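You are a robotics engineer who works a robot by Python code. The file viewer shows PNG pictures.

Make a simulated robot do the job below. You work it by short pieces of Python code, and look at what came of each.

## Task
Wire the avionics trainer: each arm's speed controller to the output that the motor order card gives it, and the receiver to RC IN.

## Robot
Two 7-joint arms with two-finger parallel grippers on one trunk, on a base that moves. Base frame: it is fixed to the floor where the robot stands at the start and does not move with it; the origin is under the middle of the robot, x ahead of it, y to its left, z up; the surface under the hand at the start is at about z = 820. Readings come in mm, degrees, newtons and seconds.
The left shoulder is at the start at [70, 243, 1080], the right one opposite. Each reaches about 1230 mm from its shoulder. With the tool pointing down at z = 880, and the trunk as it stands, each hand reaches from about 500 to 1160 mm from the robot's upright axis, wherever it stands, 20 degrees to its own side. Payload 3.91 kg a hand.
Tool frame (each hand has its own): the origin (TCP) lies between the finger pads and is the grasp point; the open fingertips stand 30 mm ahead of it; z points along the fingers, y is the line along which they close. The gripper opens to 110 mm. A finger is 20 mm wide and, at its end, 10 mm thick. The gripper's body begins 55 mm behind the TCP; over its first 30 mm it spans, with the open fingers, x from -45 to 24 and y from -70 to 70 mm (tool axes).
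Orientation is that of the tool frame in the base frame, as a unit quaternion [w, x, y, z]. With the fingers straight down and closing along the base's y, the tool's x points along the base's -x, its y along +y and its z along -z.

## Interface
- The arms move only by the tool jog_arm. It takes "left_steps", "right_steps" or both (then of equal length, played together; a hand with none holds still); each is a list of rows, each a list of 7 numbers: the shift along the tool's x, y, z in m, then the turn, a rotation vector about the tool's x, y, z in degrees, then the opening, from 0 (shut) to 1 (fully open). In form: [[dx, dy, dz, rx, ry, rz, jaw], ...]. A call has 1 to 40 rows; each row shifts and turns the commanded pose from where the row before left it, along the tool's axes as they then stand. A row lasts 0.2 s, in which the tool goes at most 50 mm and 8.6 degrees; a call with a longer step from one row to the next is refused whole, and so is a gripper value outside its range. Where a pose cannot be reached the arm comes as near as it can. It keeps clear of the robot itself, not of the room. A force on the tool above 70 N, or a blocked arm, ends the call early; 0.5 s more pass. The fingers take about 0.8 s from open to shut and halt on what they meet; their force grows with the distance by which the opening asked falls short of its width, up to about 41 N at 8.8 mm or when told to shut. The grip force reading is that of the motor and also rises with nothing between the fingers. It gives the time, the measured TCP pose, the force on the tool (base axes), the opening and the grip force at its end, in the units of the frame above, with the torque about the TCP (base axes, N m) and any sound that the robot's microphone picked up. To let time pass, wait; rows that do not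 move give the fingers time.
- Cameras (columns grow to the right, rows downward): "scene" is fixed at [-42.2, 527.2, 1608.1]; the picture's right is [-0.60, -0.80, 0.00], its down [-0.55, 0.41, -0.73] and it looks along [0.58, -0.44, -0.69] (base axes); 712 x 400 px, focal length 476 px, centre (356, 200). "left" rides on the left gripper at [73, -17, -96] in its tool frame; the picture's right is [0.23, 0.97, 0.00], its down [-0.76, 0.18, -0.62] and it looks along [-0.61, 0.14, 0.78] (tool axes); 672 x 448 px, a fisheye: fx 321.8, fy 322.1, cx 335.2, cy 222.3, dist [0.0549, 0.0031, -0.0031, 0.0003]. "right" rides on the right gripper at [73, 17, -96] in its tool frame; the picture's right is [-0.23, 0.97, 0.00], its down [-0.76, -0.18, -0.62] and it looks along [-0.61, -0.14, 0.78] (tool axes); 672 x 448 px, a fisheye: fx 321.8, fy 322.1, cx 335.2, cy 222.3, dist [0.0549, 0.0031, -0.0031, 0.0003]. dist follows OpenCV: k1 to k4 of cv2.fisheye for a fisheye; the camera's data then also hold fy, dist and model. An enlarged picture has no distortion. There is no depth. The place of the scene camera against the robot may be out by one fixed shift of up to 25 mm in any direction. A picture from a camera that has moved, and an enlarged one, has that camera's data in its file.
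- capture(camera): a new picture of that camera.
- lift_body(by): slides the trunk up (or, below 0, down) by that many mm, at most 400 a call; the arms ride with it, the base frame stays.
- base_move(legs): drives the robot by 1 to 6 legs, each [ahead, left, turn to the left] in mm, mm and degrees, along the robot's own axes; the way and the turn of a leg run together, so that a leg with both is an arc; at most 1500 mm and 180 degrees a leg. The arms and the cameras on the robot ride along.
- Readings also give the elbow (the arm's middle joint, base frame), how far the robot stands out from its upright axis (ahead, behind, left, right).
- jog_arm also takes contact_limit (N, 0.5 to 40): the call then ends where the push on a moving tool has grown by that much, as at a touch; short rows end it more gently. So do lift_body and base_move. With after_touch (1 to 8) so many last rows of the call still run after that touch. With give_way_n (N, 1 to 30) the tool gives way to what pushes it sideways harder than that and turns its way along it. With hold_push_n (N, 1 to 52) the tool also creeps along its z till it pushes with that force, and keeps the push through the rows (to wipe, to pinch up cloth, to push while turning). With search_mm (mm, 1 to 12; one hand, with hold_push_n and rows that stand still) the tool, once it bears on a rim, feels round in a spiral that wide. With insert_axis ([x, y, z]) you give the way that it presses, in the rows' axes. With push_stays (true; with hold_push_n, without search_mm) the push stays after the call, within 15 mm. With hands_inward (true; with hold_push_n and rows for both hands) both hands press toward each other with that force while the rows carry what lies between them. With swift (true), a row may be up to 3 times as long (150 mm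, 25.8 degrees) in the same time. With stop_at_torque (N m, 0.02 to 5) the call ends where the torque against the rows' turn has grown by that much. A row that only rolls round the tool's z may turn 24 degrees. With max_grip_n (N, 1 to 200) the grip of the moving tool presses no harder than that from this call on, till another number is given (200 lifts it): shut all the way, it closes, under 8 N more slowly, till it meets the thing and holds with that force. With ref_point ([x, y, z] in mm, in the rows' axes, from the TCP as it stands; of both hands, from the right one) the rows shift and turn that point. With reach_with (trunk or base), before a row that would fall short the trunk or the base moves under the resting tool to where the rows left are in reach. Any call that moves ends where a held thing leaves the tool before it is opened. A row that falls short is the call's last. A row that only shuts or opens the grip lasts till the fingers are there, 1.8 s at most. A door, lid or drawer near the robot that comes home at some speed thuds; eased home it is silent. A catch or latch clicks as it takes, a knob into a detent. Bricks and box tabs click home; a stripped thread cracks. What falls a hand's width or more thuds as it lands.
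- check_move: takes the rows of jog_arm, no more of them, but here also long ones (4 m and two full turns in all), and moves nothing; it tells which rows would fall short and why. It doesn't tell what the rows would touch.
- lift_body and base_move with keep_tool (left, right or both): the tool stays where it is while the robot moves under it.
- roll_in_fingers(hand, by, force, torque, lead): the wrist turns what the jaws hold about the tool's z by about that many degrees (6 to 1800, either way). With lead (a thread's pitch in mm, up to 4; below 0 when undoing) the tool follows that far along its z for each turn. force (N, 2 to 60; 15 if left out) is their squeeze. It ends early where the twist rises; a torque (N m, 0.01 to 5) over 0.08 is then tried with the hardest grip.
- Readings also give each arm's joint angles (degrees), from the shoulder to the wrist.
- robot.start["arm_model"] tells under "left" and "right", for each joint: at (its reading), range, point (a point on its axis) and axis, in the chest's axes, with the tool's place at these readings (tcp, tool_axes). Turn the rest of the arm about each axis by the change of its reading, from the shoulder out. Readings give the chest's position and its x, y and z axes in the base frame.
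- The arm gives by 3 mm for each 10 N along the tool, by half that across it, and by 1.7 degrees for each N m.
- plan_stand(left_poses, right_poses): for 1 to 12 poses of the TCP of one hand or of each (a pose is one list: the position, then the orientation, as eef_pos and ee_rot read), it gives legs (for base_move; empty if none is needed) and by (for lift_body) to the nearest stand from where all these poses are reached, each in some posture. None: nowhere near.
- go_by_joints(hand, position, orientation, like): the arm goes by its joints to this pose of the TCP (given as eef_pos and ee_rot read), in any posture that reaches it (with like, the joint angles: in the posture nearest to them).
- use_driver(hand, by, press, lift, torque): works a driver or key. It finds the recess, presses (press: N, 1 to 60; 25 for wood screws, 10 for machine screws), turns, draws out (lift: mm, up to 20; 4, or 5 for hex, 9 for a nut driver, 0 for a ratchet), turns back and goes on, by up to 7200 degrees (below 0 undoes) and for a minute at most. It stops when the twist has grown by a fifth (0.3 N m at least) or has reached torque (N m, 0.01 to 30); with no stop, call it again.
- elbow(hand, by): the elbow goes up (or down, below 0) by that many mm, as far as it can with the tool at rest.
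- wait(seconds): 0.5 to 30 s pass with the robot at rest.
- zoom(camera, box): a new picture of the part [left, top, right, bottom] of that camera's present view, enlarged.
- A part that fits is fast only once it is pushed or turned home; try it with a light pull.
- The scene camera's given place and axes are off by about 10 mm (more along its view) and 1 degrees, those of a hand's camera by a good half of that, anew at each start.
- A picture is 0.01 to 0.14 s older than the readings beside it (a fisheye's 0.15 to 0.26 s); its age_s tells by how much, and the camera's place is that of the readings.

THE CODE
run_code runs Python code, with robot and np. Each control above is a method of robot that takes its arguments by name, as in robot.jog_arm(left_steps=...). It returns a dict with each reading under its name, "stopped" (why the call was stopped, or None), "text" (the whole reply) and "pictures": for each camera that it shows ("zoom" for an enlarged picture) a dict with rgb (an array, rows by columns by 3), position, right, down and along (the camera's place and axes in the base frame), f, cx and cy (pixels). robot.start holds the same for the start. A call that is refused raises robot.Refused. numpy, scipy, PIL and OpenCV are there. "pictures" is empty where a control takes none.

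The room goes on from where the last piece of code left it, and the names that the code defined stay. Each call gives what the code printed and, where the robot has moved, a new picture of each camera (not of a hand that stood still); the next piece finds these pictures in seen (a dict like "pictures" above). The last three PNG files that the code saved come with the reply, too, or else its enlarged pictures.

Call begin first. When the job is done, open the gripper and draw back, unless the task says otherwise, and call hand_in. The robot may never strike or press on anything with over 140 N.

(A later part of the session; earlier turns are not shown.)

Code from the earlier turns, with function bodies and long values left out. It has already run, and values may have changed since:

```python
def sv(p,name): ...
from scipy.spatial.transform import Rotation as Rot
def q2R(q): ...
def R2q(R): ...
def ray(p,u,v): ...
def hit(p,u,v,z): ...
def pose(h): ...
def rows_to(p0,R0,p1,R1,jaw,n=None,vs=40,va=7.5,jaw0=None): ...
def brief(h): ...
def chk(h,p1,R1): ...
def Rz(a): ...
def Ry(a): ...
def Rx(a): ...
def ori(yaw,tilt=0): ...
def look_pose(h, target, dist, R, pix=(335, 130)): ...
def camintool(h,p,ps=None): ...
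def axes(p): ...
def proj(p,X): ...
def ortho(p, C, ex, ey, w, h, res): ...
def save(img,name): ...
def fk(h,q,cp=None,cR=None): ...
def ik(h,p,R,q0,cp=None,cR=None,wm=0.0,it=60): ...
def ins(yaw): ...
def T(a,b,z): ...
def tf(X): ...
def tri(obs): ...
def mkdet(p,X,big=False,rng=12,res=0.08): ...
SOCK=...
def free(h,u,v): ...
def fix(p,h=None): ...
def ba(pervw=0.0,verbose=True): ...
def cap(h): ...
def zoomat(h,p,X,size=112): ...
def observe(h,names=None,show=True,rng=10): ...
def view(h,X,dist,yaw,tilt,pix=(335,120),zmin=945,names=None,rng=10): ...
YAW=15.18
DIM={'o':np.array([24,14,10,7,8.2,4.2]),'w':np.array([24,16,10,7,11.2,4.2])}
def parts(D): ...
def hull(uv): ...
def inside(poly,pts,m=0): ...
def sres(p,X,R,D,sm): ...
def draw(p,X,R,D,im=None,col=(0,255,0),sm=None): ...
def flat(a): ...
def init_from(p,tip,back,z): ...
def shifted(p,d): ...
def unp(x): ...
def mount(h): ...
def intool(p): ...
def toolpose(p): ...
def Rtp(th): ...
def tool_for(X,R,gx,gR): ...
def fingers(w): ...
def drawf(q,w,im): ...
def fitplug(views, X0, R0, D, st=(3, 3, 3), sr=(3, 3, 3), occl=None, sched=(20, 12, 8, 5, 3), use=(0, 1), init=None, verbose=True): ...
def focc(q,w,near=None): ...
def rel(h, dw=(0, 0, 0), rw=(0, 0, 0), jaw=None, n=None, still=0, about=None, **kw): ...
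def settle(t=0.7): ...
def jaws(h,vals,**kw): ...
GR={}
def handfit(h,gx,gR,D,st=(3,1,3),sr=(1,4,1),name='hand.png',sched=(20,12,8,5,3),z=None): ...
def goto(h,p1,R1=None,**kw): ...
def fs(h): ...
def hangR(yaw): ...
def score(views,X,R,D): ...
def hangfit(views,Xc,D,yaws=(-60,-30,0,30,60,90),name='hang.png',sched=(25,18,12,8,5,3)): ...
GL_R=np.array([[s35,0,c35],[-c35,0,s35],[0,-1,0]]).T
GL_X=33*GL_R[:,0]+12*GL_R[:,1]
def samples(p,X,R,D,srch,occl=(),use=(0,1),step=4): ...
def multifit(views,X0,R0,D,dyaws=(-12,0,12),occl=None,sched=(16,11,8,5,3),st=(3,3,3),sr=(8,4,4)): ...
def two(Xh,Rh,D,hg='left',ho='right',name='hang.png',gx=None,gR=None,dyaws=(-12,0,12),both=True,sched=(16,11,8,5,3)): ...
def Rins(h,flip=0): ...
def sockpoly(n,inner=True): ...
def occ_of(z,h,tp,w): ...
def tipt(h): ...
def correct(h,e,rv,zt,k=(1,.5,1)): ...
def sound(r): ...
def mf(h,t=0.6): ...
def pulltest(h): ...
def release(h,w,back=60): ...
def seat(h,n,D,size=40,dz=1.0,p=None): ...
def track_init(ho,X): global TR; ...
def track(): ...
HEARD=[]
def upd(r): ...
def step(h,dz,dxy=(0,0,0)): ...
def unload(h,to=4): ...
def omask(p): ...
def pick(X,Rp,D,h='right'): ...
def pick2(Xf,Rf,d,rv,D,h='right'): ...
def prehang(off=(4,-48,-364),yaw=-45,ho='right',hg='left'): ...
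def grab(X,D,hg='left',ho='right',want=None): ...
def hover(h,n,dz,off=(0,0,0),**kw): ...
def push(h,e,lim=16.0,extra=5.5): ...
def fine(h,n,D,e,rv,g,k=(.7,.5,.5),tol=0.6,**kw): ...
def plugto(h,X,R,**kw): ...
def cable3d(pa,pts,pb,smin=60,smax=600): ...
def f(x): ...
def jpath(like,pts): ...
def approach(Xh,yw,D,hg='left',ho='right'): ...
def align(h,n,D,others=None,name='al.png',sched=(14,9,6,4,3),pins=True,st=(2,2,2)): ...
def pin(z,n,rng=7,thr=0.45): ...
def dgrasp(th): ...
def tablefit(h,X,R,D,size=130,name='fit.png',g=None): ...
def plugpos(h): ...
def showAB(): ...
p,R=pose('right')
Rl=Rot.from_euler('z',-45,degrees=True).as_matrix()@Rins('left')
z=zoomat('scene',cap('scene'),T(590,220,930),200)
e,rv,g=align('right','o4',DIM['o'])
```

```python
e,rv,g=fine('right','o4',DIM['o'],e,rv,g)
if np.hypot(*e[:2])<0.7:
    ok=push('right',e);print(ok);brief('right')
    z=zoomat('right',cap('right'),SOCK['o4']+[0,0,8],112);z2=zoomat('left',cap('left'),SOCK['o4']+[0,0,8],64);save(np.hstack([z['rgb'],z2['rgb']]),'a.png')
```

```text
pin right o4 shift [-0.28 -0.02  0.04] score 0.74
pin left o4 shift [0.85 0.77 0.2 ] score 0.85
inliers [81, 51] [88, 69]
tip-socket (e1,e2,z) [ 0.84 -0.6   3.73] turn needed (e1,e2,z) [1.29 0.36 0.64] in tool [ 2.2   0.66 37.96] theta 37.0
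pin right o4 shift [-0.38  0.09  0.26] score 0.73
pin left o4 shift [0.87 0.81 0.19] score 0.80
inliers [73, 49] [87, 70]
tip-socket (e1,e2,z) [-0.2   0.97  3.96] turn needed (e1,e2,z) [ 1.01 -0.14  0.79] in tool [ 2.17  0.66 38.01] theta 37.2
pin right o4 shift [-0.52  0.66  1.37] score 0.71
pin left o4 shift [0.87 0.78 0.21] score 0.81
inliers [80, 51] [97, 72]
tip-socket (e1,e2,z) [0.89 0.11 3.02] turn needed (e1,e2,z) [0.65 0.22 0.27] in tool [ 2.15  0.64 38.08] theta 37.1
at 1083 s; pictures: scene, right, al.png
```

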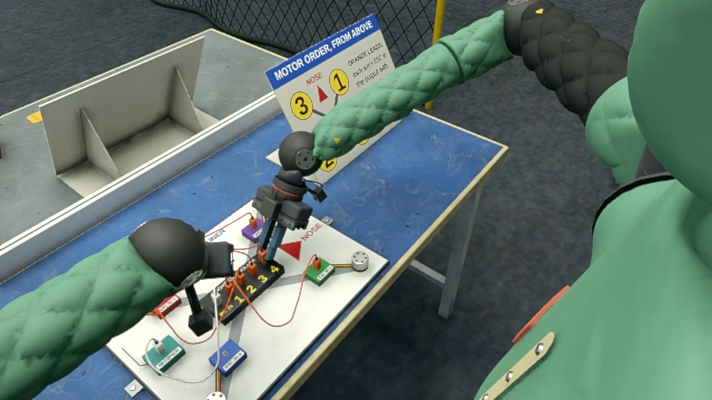

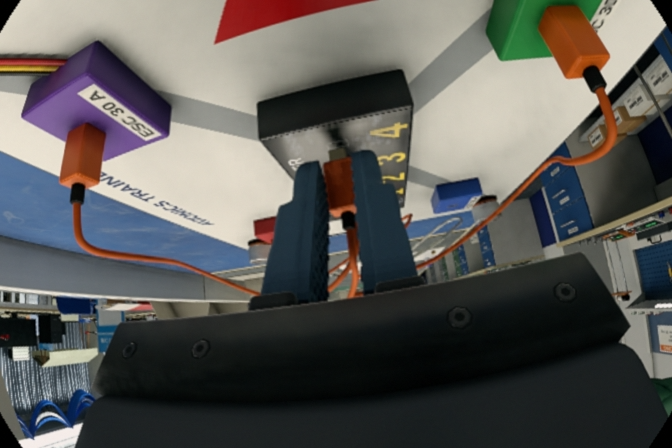

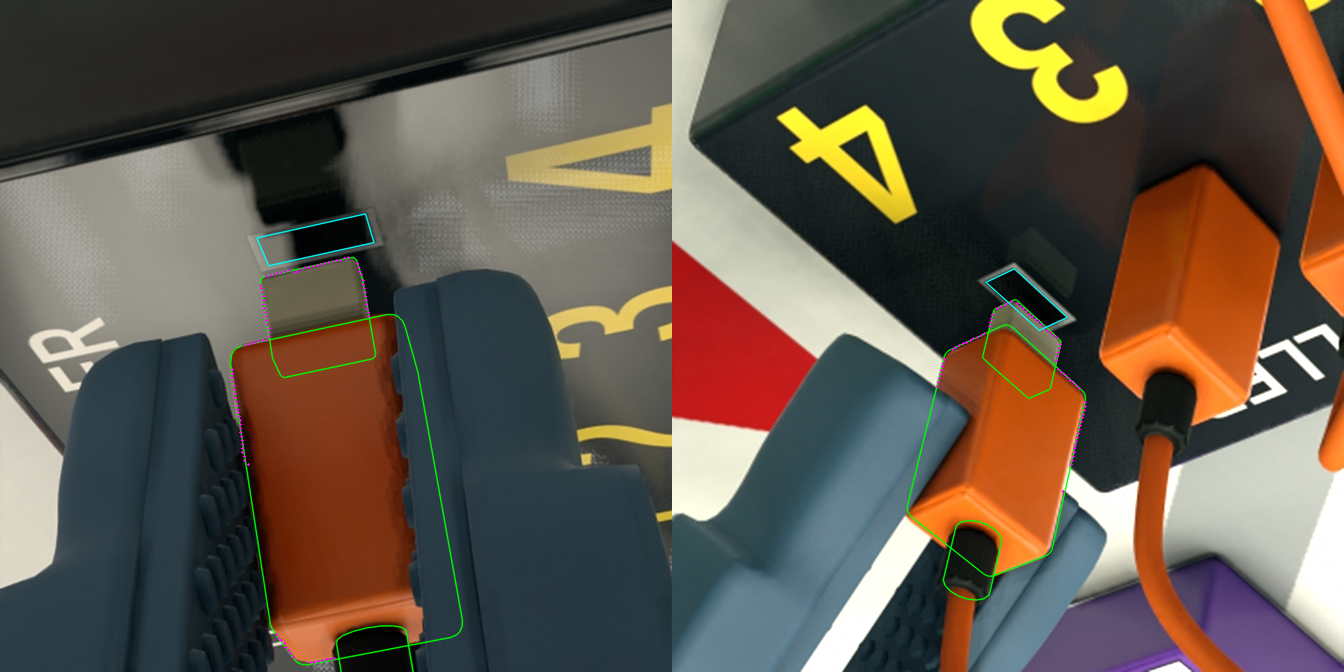

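```python
ok=push('right',e);print(ok);brief('right')
z=zoomat('right',cap('right'),SOCK['o4']+[0,0,8],112);z2=zoomat('left',cap('left'),SOCK['o4']+[0,0,8],64);save(np.hstack([z['rgb'],z2['rgb']]),'a.png')
```

```text
>> heard: snap
push None [(1087.9, 'heard: snap')] sank 10.1 of 10.0 F [ 0.99 -1.71 13.83]
True
right p [558.3 300.4 885.6] z [-0.17  0.58 -0.8 ] y [-0.96 -0.27  0.  ] F [2.0, -1.4, 14.3] w 12.6 gf 36.8 J [82.5, 51.8, -108.3, 112.8, -79.2, 38.6, 137.8] el [459.9, -263.7, 1224.2] t 1088.5 stop: None
at 1089 s; pictures: scene, right, a.png
```

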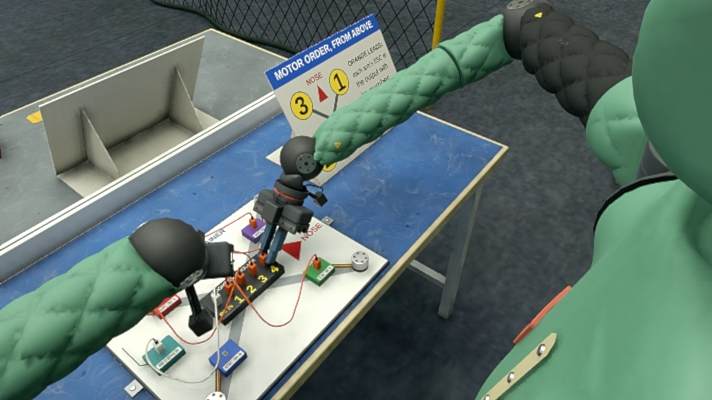

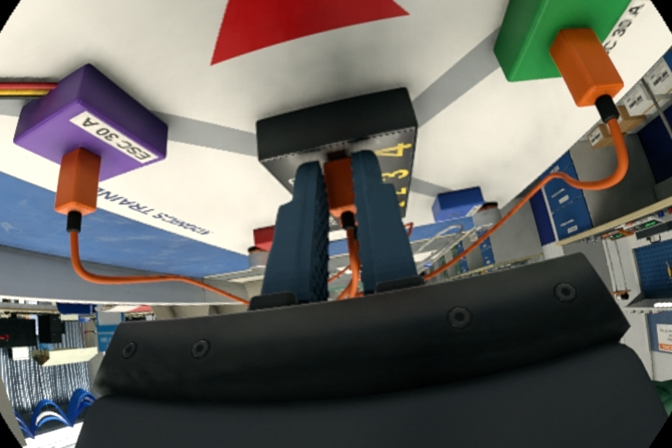

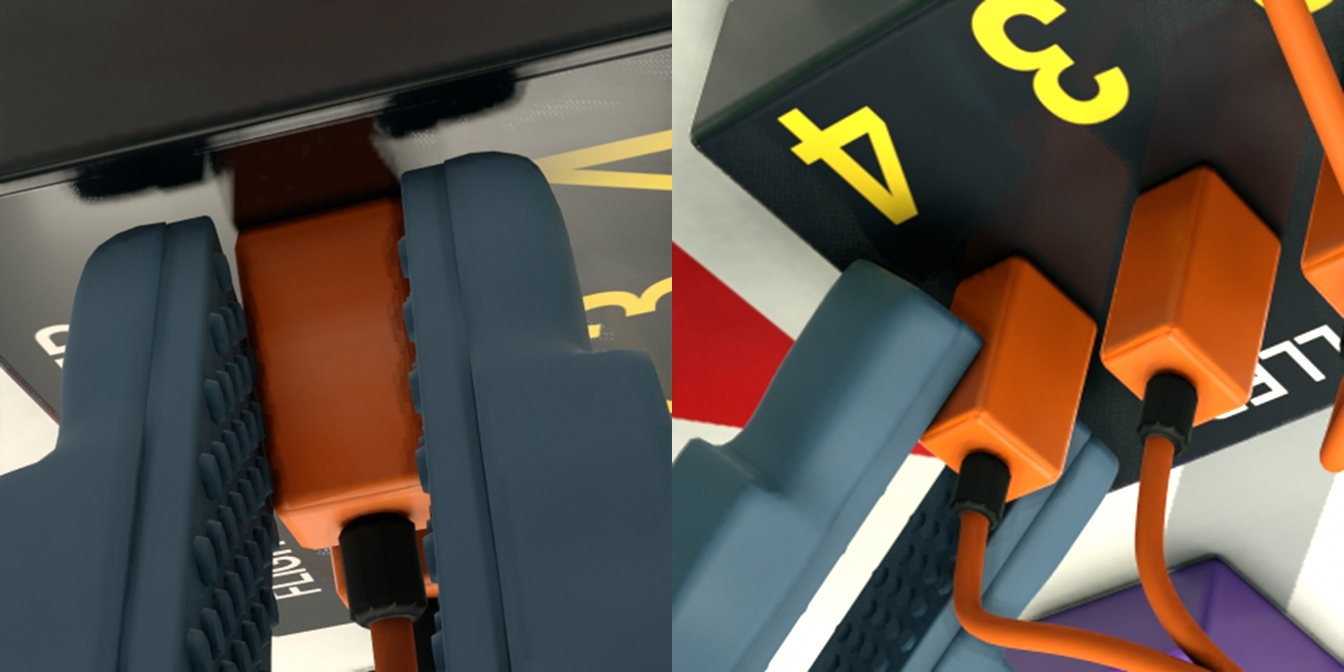

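```python
unload('right')
for dz in (130,10): print(chk('left',SOCK['B']+T(0,0,dz)-Rins('left')@GR['left'][0],Rins('left')))
plugto('left',T(560,335,980),Rins('left'),vs=10,va=4);showAB();settle();brief('left')
z=zoomat('scene',cap('scene'),T(560,340,890),130);z2=zoomat('left',cap('left'),SOCK['B']+[0,0,50],260);z3=zoomat('right',cap('right'),SOCK['B']+[0,0,40],112)
save(z['rgb'],'a.png');save(np.hstack([z2['rgb'],z3['rgb']]),'b.png')
```

```text
dz 3.0 z 885.7 F [ 1.85 -0.72  6.03] 
dz 0.6090000000000001 z 885.7 F [ 2.4  -0.64  5.74] 
dz 0.6 z 885.7 F [ 2.57 -0.35  3.13] 
every row is in reach
every row is in reach
left p [ 442.4  467.4 1012.4] z [ 0.56  0.15 -0.82] y [-0.26  0.97 -0.  ] F [0.2, -0.3, -0.9] w 10.7 gf 36.9 J [79.6, 40.3, -94.6, 136.1, 40.9, -92.2, 96.9] el [217.5, 927.3, 1200.5] t 1095.1 stop: None
   err [-0.88 -0.73 -0.04] [-0.08  0.16  0.1 ]
A [616.4  164.88 853.98] B [558.86 334.52 979.93] dist 219
left p [ 442.8  467.1 1012.6] z [ 0.56  0.15 -0.82] y [-0.26  0.97 -0.  ] F [0.2, -0.8, 0.6] w 10.7 gf 36.9 J [79.6, 40.3, -94.5, 136.1, 40.9, -92.2, 96.8] el [220.5, 925.0, 1199.1] t 1095.8 stop: None
at 1096 s; pictures: scene, left, a.png, b.png
```

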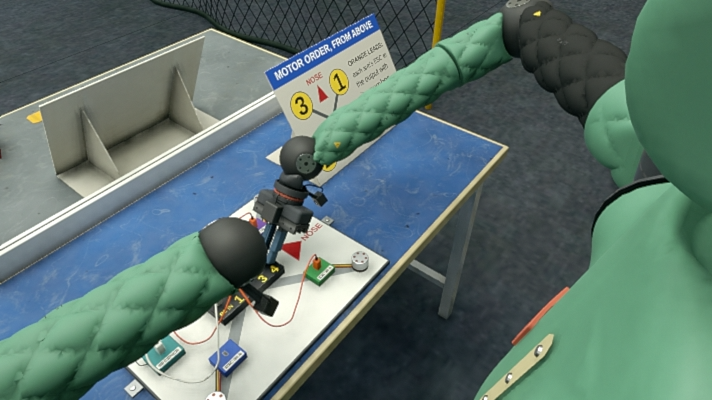

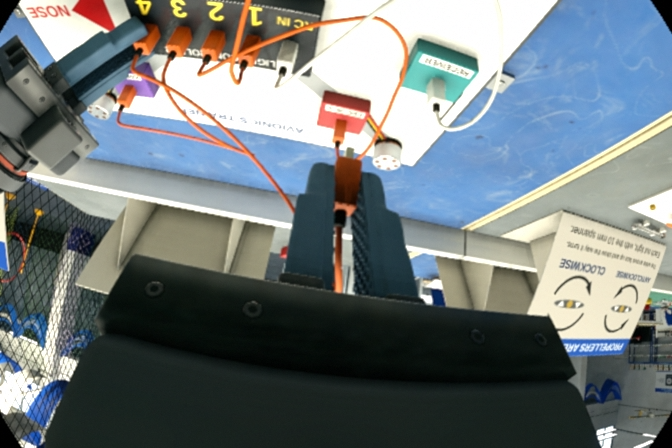

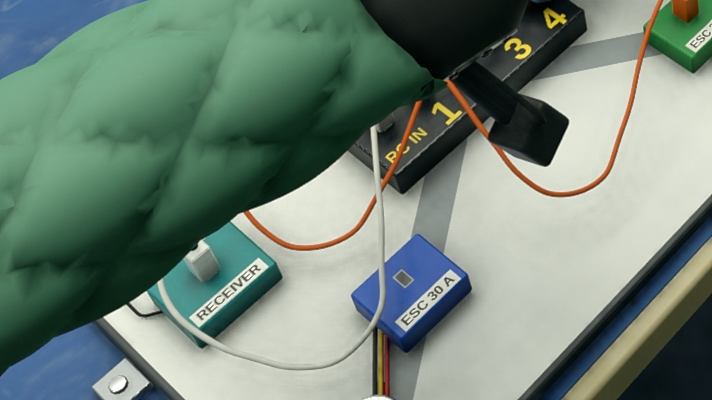

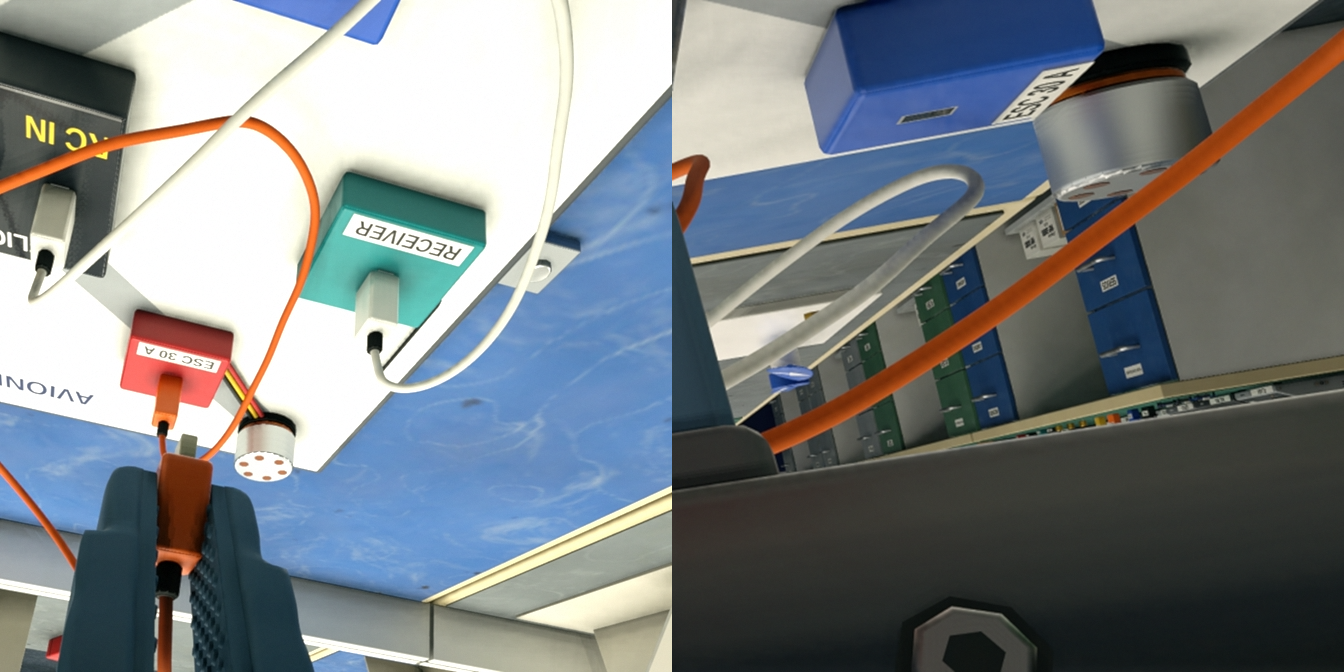

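```python
def dens(P,n=20):
    P=np.array(P,float);return np.vstack([np.linspace(P[i],P[i+1],n) for i in range(len(P)-1)])
def poly3d(pa,A,pb,B):
    Bd=dens(B)
    for u,v in A:
        res=[tri([(pa,u,v),(pb,a,b)]) for a,b in Bd];k=int(np.argmin([r[1][0] for r in res]))
        print((u,v),np.round(tf(res[k][0])),'%.1f'%res[k][1][0])
SP=[(374,127),(376,160),(379,200),(381,240),(382,280),(381,305),(370,330),(350,350),(320,363),(290,366),(260,362),(230,353),(200,337),(175,315),(161,285)]
poly3d(z2,[(70,275),(130,220),(200,155),(260,100),(320,50),(370,5)],z,SP[:8])
poly3d(z2,[(562,0),(566,60),(558,150),(545,230),(520,295)],z,SP[7:])
poly3d(z3,[(u-672,v) for u,v in [(712,315),(760,278),(830,225),(880,193),(920,176),(955,172),(976,183)]],z,SP[:9])
```

```text
(70, 275) [584. 302. 908.] 6.5
(130, 220) [579. 310. 894.] 0.2
(200, 155) [560. 326. 886.] 0.1
(260, 100) [546. 338. 878.] 0.2
(320, 50) [534. 349. 874.] 0.1
(370, 5) [525. 357. 869.] 0.2
(562, 0) [519. 403. 857.] 0.0
(566, 60) [531. 415. 855.] 0.0
(558, 150) [550. 428. 859.] 0.2
(545, 230) [565. 436. 870.] 0.1
(520, 295) [581. 440. 879.] 0.1
(40, 315) [578. 313. 883.] 0.1
(88, 278) [567. 323. 877.] 0.2
(158, 225) [551. 337. 867.] 0.1
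(208, 193) [539. 348. 861.] 0.1
(248, 176) [520. 396. 851.] 0.0
(283, 172) [516. 381. 854.] 0.0
(304, 183) [513. 378. 858.] 0.3
at 1096 s; pictures: none, as the robot has not moved
```

```python
plugto('left',T(545,315,955),Rins('left'),vs=8,va=4);showAB()
release('right',0.28,35);p,R=pose('right');goto('right',p+T(0,-25,55),R,vs=10);settle(.5)
raw,ov=seat('right','o4',DIM['o']);save(np.hstack([raw,ov]),'b.png')
goto('right',T(585,120,990),ori(YAW+105,22),jaw=0.9,vs=12);settle()
z3=zoomat('right',cap('right'),SOCK['B']+[0,0,40],140);save(z3['rgb'],'a.png');print(HEARD[-2:])
```

```text
left p [433.9 445.9 987.4] z [ 0.56  0.15 -0.82] y [-0.26  0.97 -0.  ] F [0.7, -0.3, -1.2] w 10.7 gf 37.7 J [77.2, 37.5, -95.9, 135.9, 37.8, -93.8, 99.2] el [234.2, 908.7, 1176.0] t 1097.2 stop: None
   err [-0.14  1.   -0.04] [-0.08  0.16  0.1 ]
A [616.46 164.82 853.94] B [545.03 316.   954.93] dist 195
right p [562.  279.7 910.4] z [-0.17  0.57 -0.8 ] y [-0.96 -0.27  0.01] F [0.0, -0.2, -0.3] w 31.2 gf 0.1 J [84.9, 54.5, -108.0, 114.4, -76.6, 41.0, 136.3] el [443.6, -277.7, 1237.4] t 1100.7 stop: None
   err [-2.23 -0.91 -3.04] [ 0.03 -0.02  0.09]
right p [568.7 256.7 967. ] z [-0.17  0.57 -0.8 ] y [-0.96 -0.27  0.01] F [0.5, 0.0, 0.3] w 31.2 gf 0.1 J [87.8, 58.1, -105.4, 116.5, -73.2, 45.6, 135.3] el [426.9, -311.6, 1260.0] t 1102.5 stop: None
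   err [0.15 1.13 1.6 ] [-0.03  0.02 -0.09]
fit dx [ 1.83 -0.23 -0.34 -0.12 -0.04  0.38] sd [0.26 0.03 0.32 0.23 0.46 0.11] n [169] med 0.22
o4 front face - socket [-0.23  0.34 -0.83]
right p [533.6 268.5 990.9] z [-0.18  0.32 -0.93] y [-0.87 -0.5  -0.  ] F [-0.8, -0.3, -0.6] w 99.1 gf 0.1 J [96.2, 52.8, -109.4, 120.4, -79.4, 58.7, 136.2] el [457.8, -268.0, 1299.8] t 1104.2 stop: None
   err [ 0.43 -0.5   0.9 ] [-0.06 -0.28 -0.09]
[(932.0, 'heard: snap'), (1087.9, 'heard: snap')]
at 1105 s; pictures: scene, right, left, b.png, a.png
```

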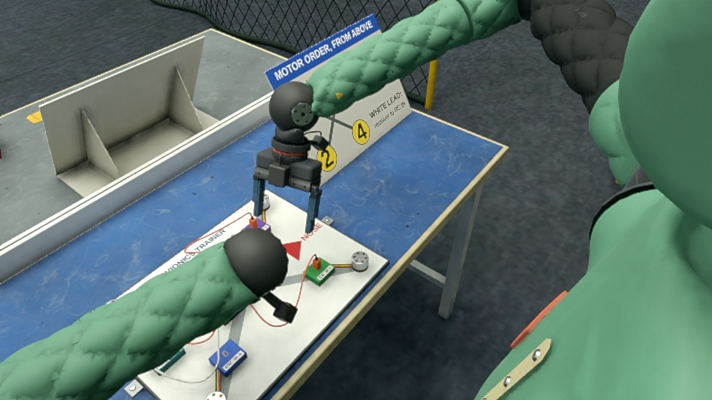

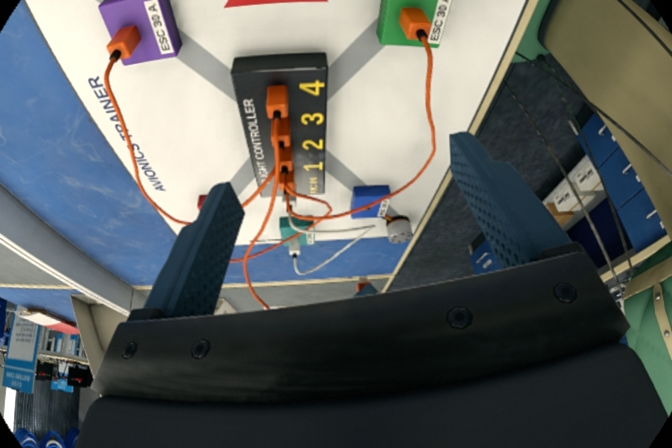

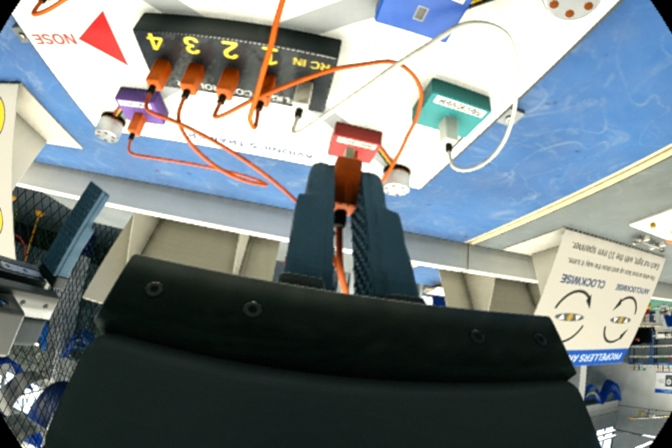

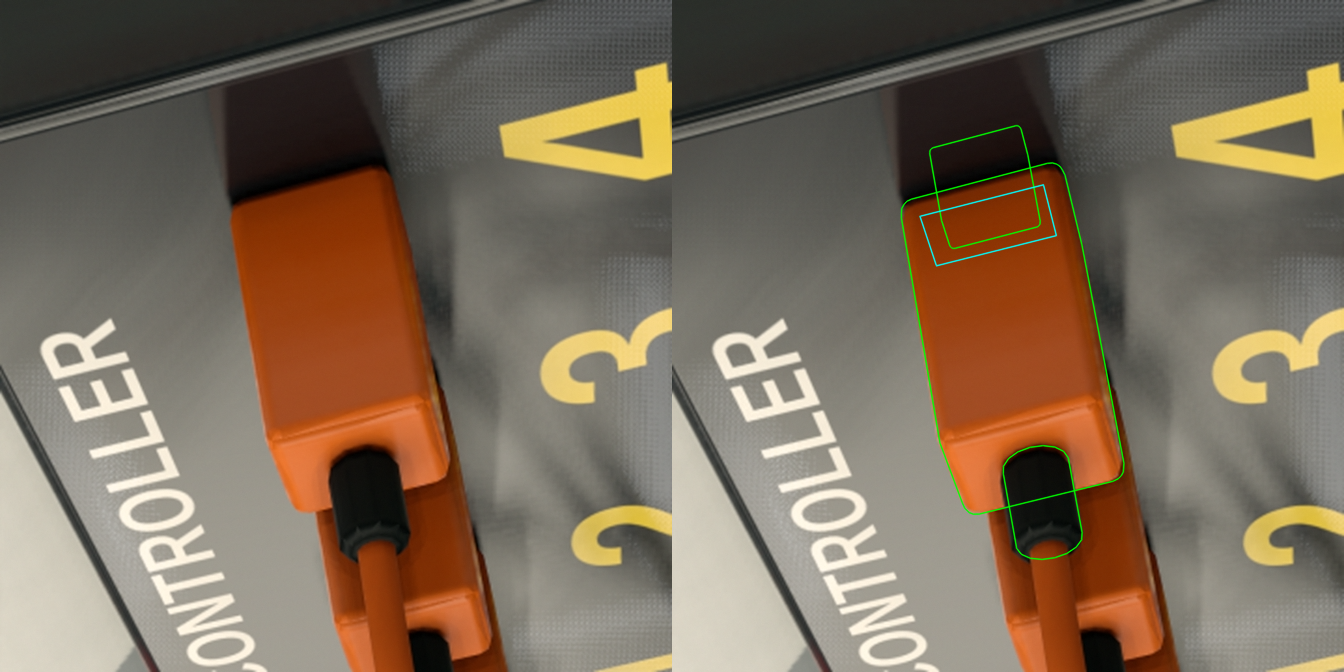

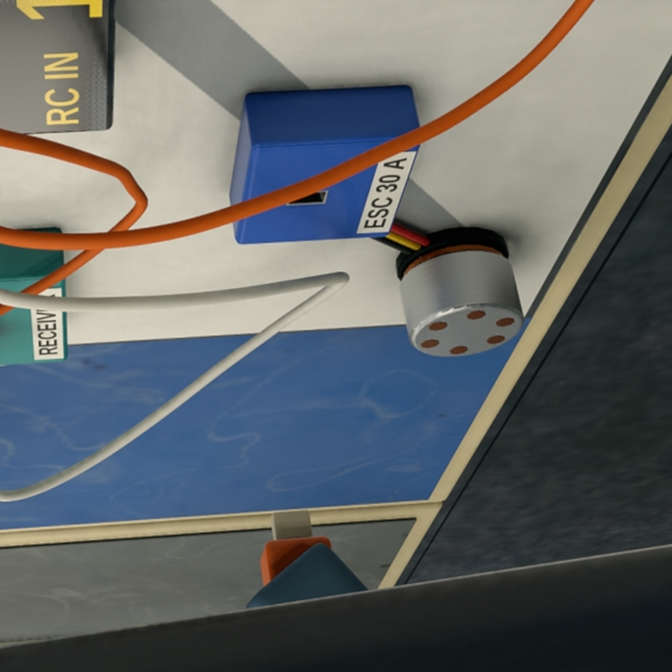

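```python
goto('right',T(590,165,1005),ori(YAW+108,20),vs=12)
hover('left','B',55,(0,-28,0),vs=8);hover('left','B',14,(0,-28,0),vs=6);settle()
def look(nm='a.png'):
    z3=zoomat('right',cap('right'),SOCK['B']+[0,0,20],112);z2=zoomat('left',cap('left'),SOCK['B']+[0,0,20],220);save(np.hstack([z2['rgb'],z3['rgb']]),nm);return z2,z3
z2,z3=look()
```

```text
right p [ 527.4  313.5 1005.8] z [-0.19  0.29 -0.94] y [-0.84 -0.54  0.  ] F [0.9, -0.2, -0.6] w 99.1 gf 0.1 J [96.8, 47.4, -108.1, 119.2, -79.1, 60.6, 138.2] el [482.7, -224.1, 1308.4] t 1106.3 stop: None
   err [ 1.19 -0.24  0.8 ] [ 0.09  0.14 -0.2 ]
left p [415.  442.3 937. ] z [ 0.56  0.15 -0.82] y [-0.26  0.97 -0.  ] F [-0.1, -0.1, 0.2] w 10.7 gf 37.2 J [73.6, 37.2, -99.0, 136.0, 32.2, -93.4, 101.0] el [229.9, 905.0, 1140.6] t 1108.1 stop: None
   err [-1.85  0.6   0.  ] [-0.17  0.04  0.06]
left p [418.7 441.7 896.1] z [ 0.56  0.15 -0.81] y [-0.25  0.97  0.  ] F [-0.7, 0.1, -0.9] w 10.7 gf 37.5 J [70.4, 36.9, -101.6, 133.3, 27.0, -91.1, 100.7] el [225.0, 902.4, 1120.9] t 1109.8 stop: None
   err [ 1.85 -0.    0.1 ] [ 0.25 -0.12 -0.42]
at 1111 s; pictures: scene, right, left, a.png
```

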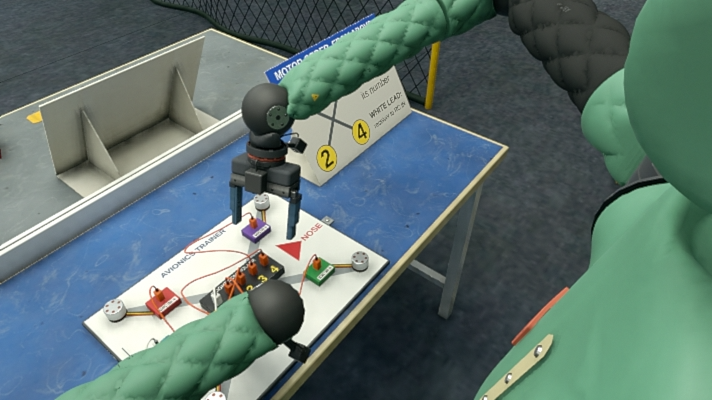

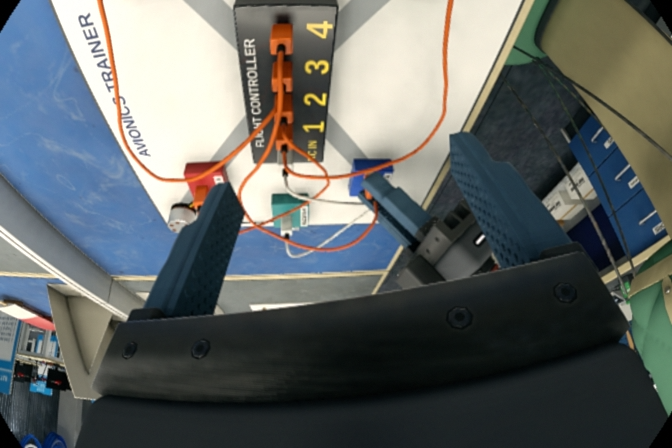

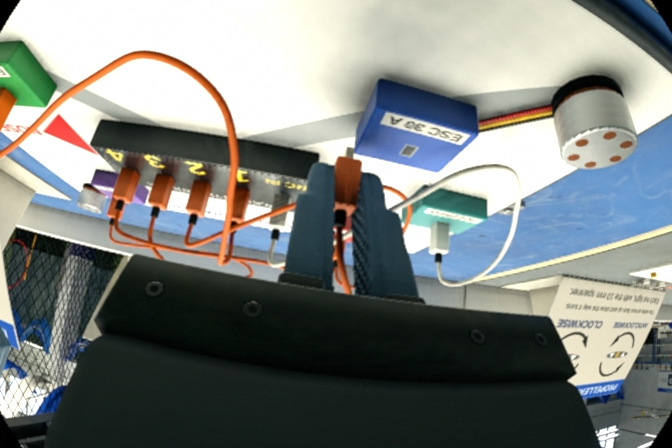

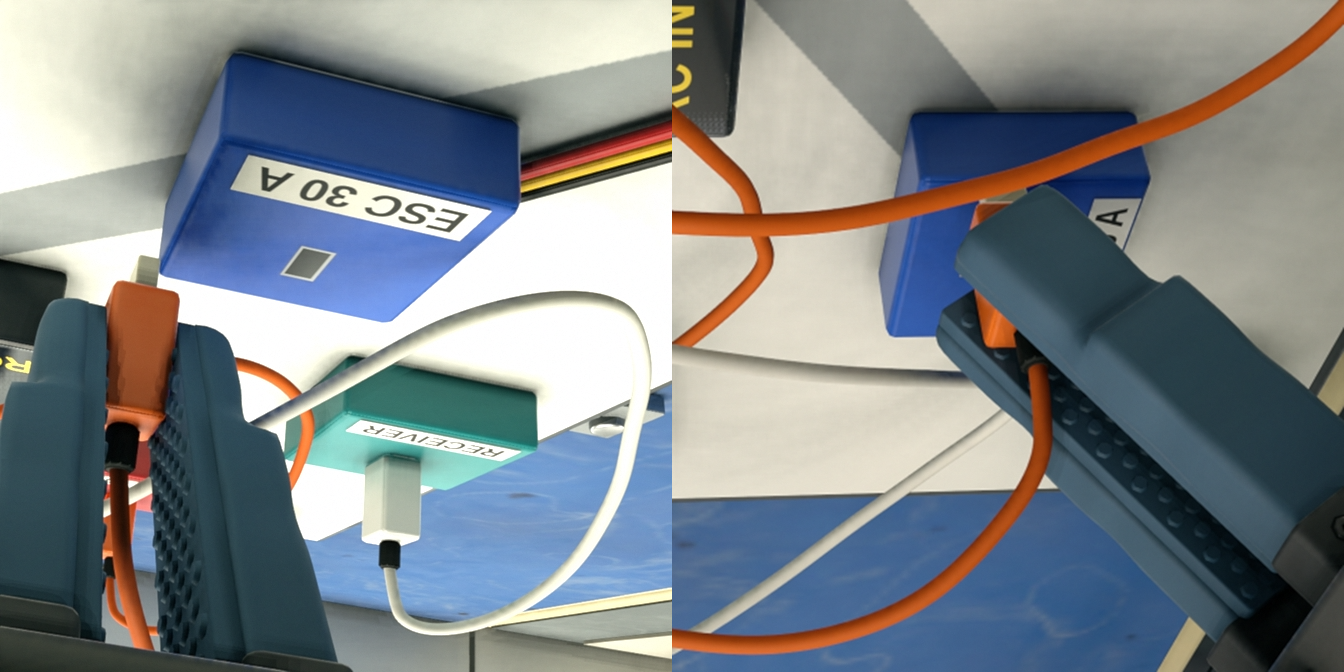

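```python
goto('right',T(610,120,1010),ori(YAW+112,20),vs=12)
goto('right',T(700,130,1010),ori(YAW+130,22),vs=12);settle()
z2,z3=look()
```

```text
right p [ 556.   276.4 1010. ] z [-0.21  0.27 -0.94] y [-0.8  -0.61  0.  ] F [0.1, 0.9, 0.9] w 99.1 gf 0.1 J [96.3, 50.4, -107.4, 116.5, -76.6, 63.9, 128.0] el [468.8, -253.6, 1309.0] t 1112.1 stop: None
   err [-1.29  0.86  0.  ] [-0.31 -0.06  0.08]
right p [ 641.7  308.3 1010.6] z [-0.31  0.21 -0.93] y [-0.57 -0.82  0.  ] F [-0.4, -0.5, -0.7] w 99.1 gf 0.1 J [92.2, 42.9, -103.2, 100.3, -68.7, 72.6, 101.0] el [505.3, -187.0, 1293.8] t 1114.1 stop: None
   err [ 0.17 -0.46  0.6 ] [0.   0.36 0.1 ]
at 1115 s; pictures: scene, right, a.png
```

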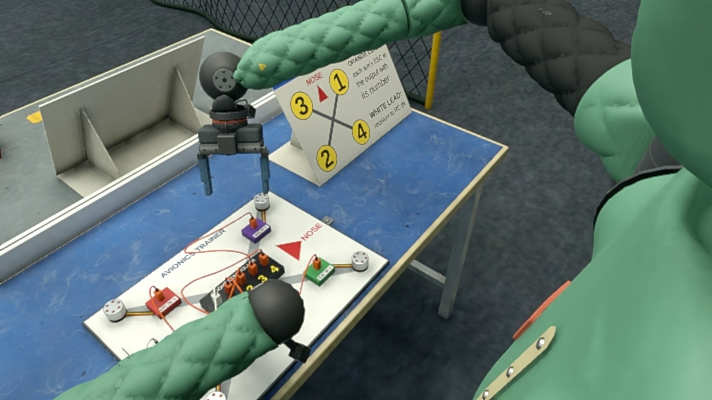

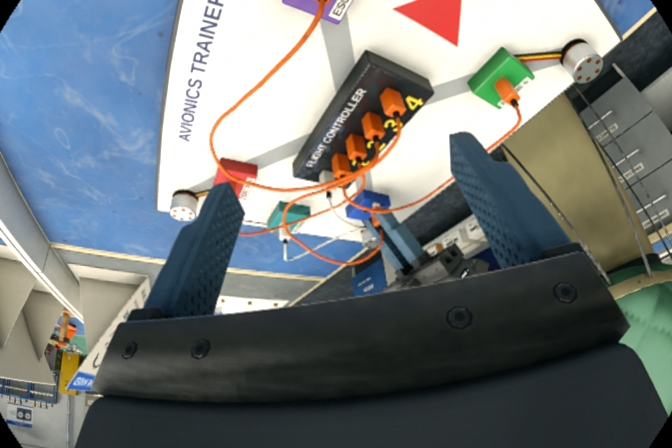

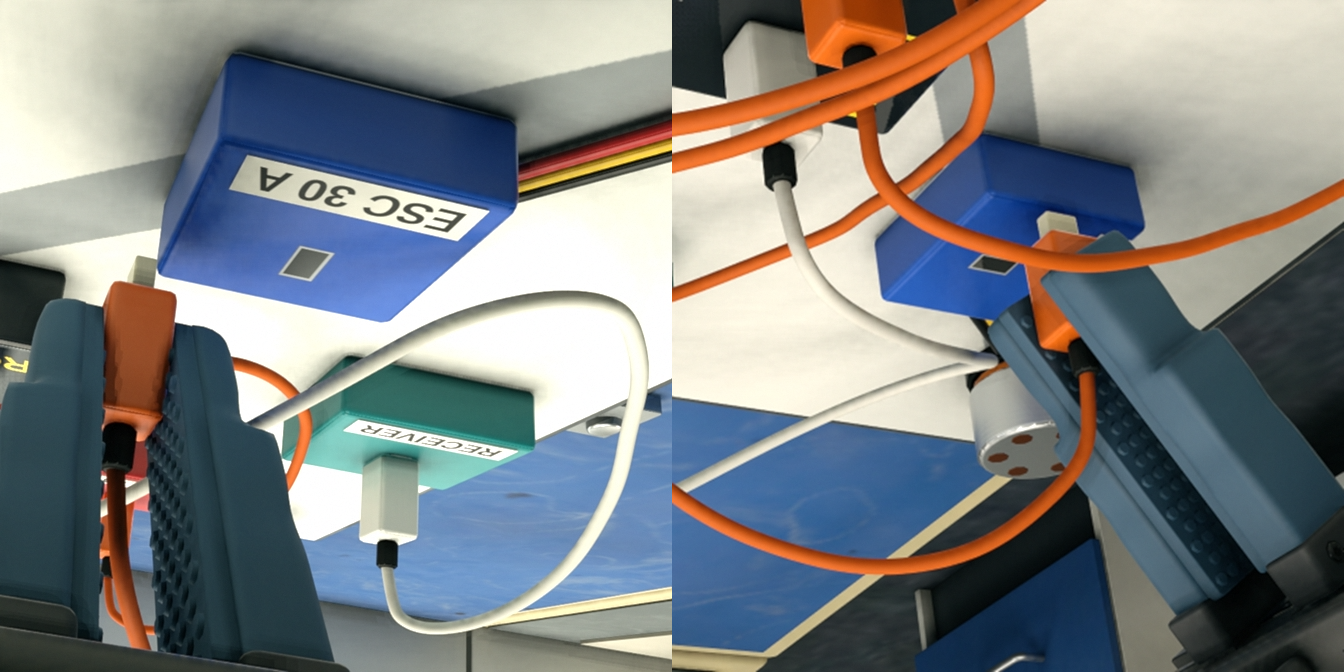

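```python
poly3d(z2,[(260,424),(310,396),(360,369),(420,335),(480,311),(540,298),(590,299)],z3,[(u-672,v) for u,v in [(782,190),(795,250),(830,297),(880,329),(940,350),(990,360)]])
p,R=pose('right');goto('right',p+T(0,0,35),R,vs=12);settle();z2,z3=look()
print(tf(plugpos('left')))
```

```text
(260, 424) [547. 345. 875.] 0.0
(310, 396) [537. 351. 872.] 0.0
(360, 369) [549. 365. 859.] 0.0
(420, 335) [521. 363. 864.] 0.0
(480, 311) [529. 380. 851.] 0.0
(540, 298) [519. 384. 852.] 1.3
(590, 299) [516. 390. 850.] 3.4
right p [ 642.7  309.4 1045.8] z [-0.31  0.21 -0.93] y [-0.57 -0.82  0.  ] F [0.2, 0.7, 0.0] w 99.1 gf 0.1 J [94.4, 43.5, -101.6, 101.0, -67.1, 75.2, 102.0] el [498.9, -193.6, 1306.9] t 1115.8 stop: None
   err [1.1 0.9 0.2] [ 0.11 -0.03 -0.02]
[528.46 315.73 864.79]
at 1116 s; pictures: scene, right, a.png
```

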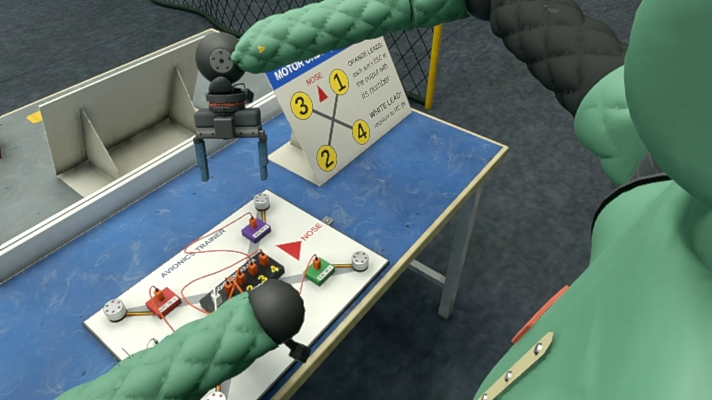

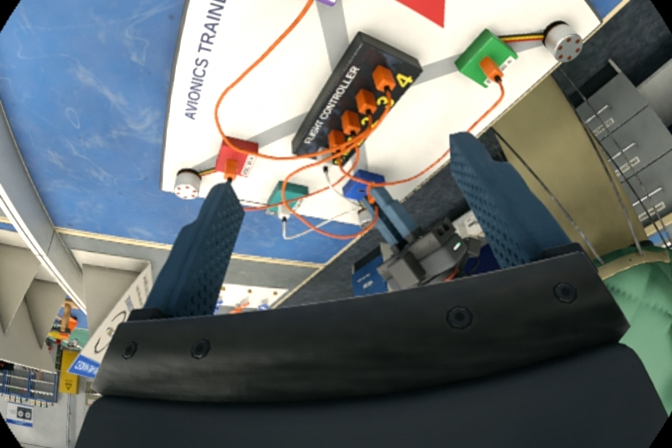

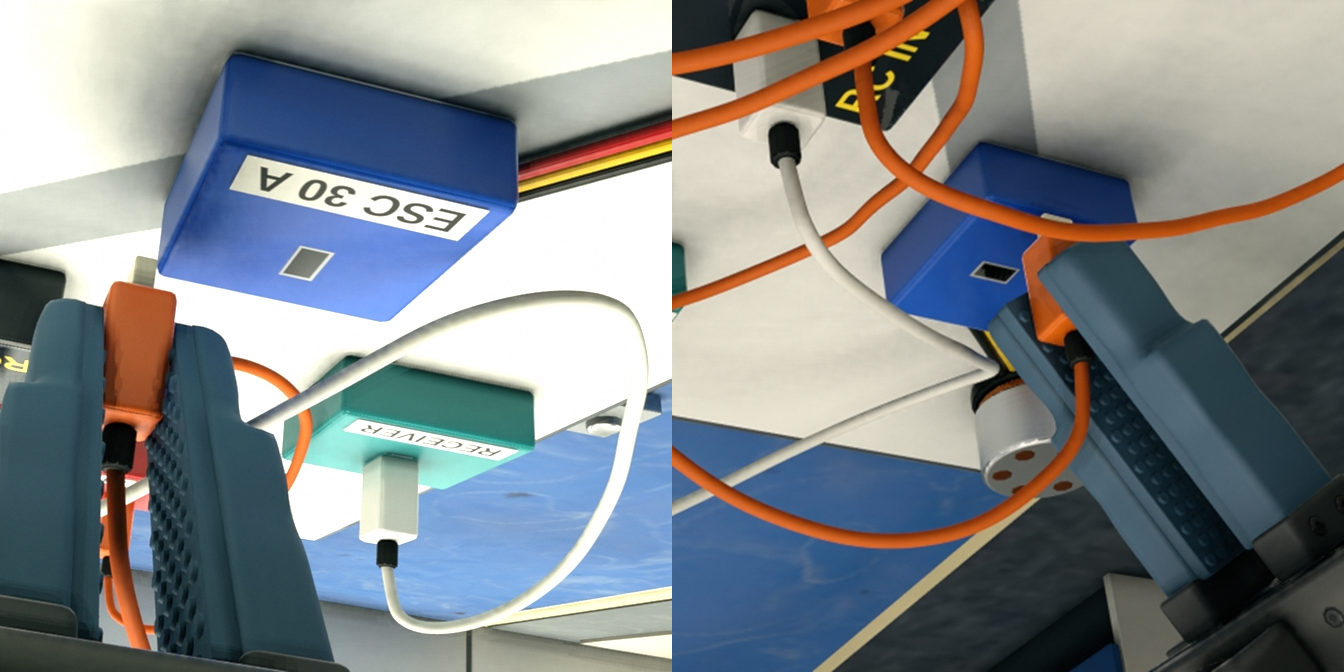

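```python
hover('left','B',12,(14,-28,0),vs=4)
hover('left','B',12,(14,6,0),vs=4,contact_limit=4);settle(.5);look('b.png')
hover('left','B',12,(0,0,0),vs=3);settle(1);z2,z3=look();print(tf(plugpos('left')-SOCK['B']))
```

```text
left p [429.6 446.6 892.4] z [ 0.56  0.15 -0.82] y [-0.26  0.97 -0.01] F [0.1, 0.0, -0.9] w 10.7 gf 37.1 J [70.0, 37.3, -100.9, 131.8, 27.2, -89.5, 100.2] el [219.4, 903.3, 1120.9] t 1117.5 stop: None
   err [-0.76  1.23 -1.6 ] [-0.3  -0.09  0.13]
left p [422.7 476.3 895.2] z [ 0.56  0.15 -0.82] y [-0.26  0.97  0.  ] F [-0.1, 0.1, 0.7] w 10.7 gf 37.0 J [70.2, 41.1, -101.3, 133.1, 26.6, -88.0, 98.5] el [192.5, 925.9, 1131.6] t 1119.7 stop: None
   err [ 1.25 -1.88  1.2 ] [0.3  0.1  0.09]
left p [409.3 468.2 892.8] z [ 0.56  0.15 -0.81] y [-0.26  0.97 -0.  ] F [-0.5, 0.8, -0.1] w 10.7 gf 36.8 J [69.8, 40.7, -102.1, 134.5, 25.4, -89.0, 100.0] el [195.3, 926.1, 1127.2] t 1121.8 stop: None
   err [-0.21 -0.52 -1.2 ] [ 0.03 -0.41 -0.02]
[-0.24 -0.56 10.57]
at 1123 s; pictures: scene, left, b.png, a.png
```

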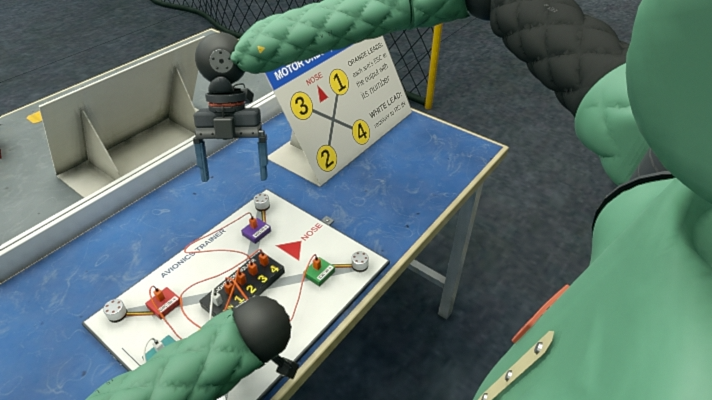

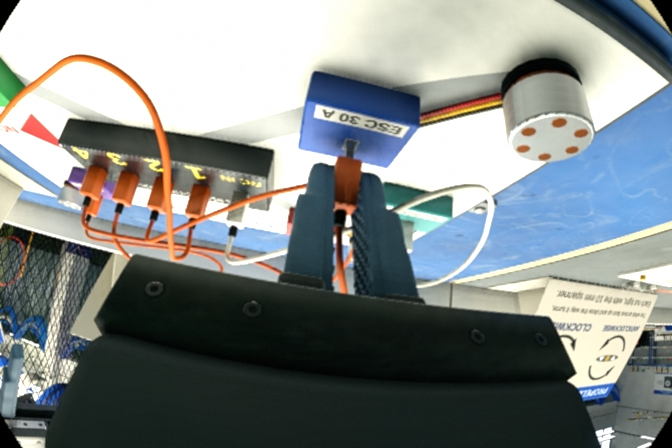

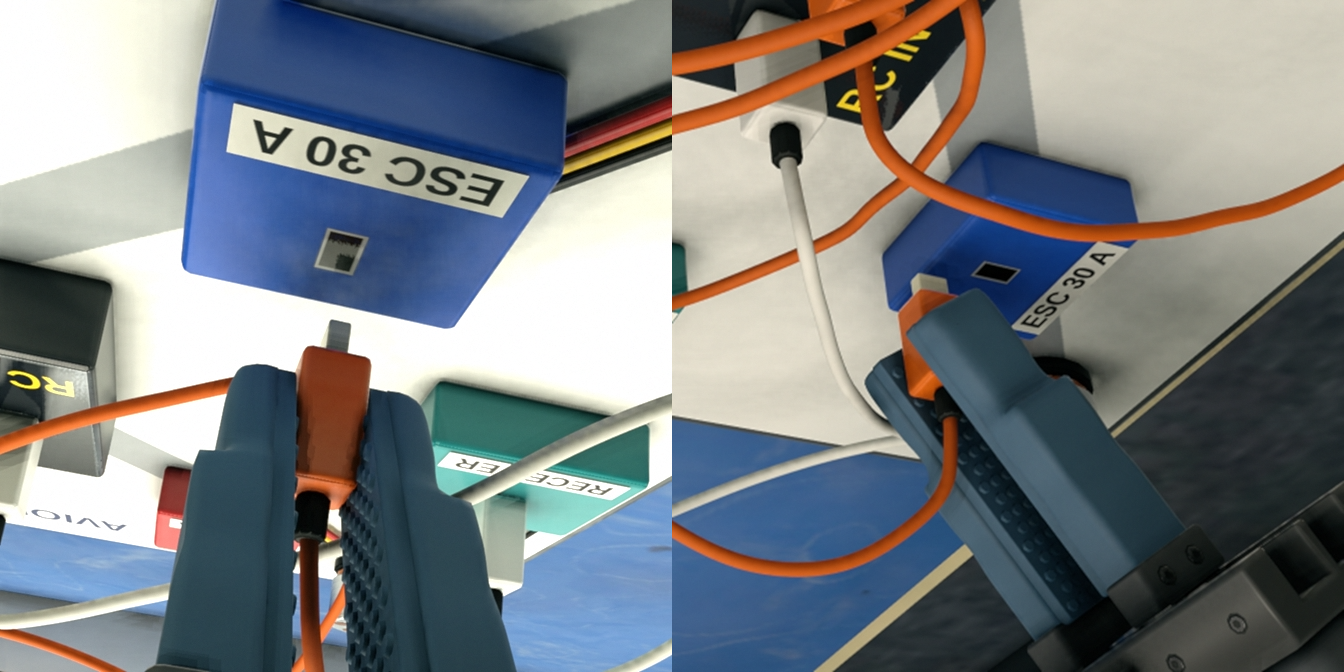

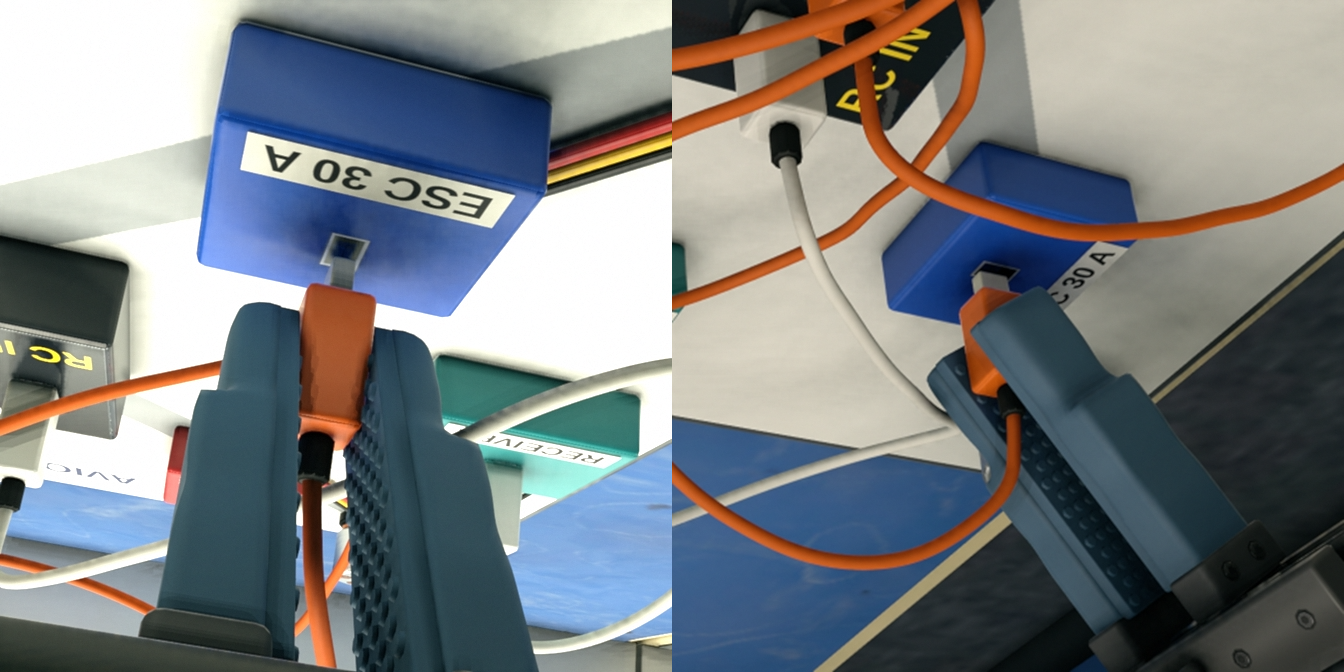

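```python
e,rv,g=align('left','B',DIM['o'],sched=(12,9,6,4,3))
if np.hypot(*e[:2])>0.6 or e[2]<1.5: e,rv,g=fine('left','B',DIM['o'],e,rv,g,sched=(9,6,4,3))
```

```text
pin left B shift [-0.4   0.13 -0.52] score 0.82
pin right B shift [-0.13  0.31  0.44] score 0.71
inliers [34, 27] [64, 38]
tip-socket (e1,e2,z) [ 2.07 -0.    2.15] turn needed (e1,e2,z) [ 0.69 -0.22  0.19] in tool [ 9.32 -0.02 35.52] theta 35.8
pin left B shift [ 0.14 -0.76 -0.3 ] score 0.85
pin right B shift [-0.1   0.31  0.4 ] score 0.81
inliers [41, 24] [66, 38]
tip-socket (e1,e2,z) [ 0.61 -0.16  3.9 ] turn needed (e1,e2,z) [-0.1  -0.42  0.13] in tool [ 9.79 -0.17 34.43] theta 35.6
pin left B shift [-0.07 -0.3  -0.3 ] score 0.80
pin right B shift [-0.07  0.32  0.38] score 0.81
inliers [44, 22] [66, 38]
tip-socket (e1,e2,z) [-0.3  0.4  3.6] turn needed (e1,e2,z) [-0.08 -0.16  0.04] in tool [ 9.87 -0.22 34.22] theta 35.4
at 1126 s; pictures: scene, al.png
```

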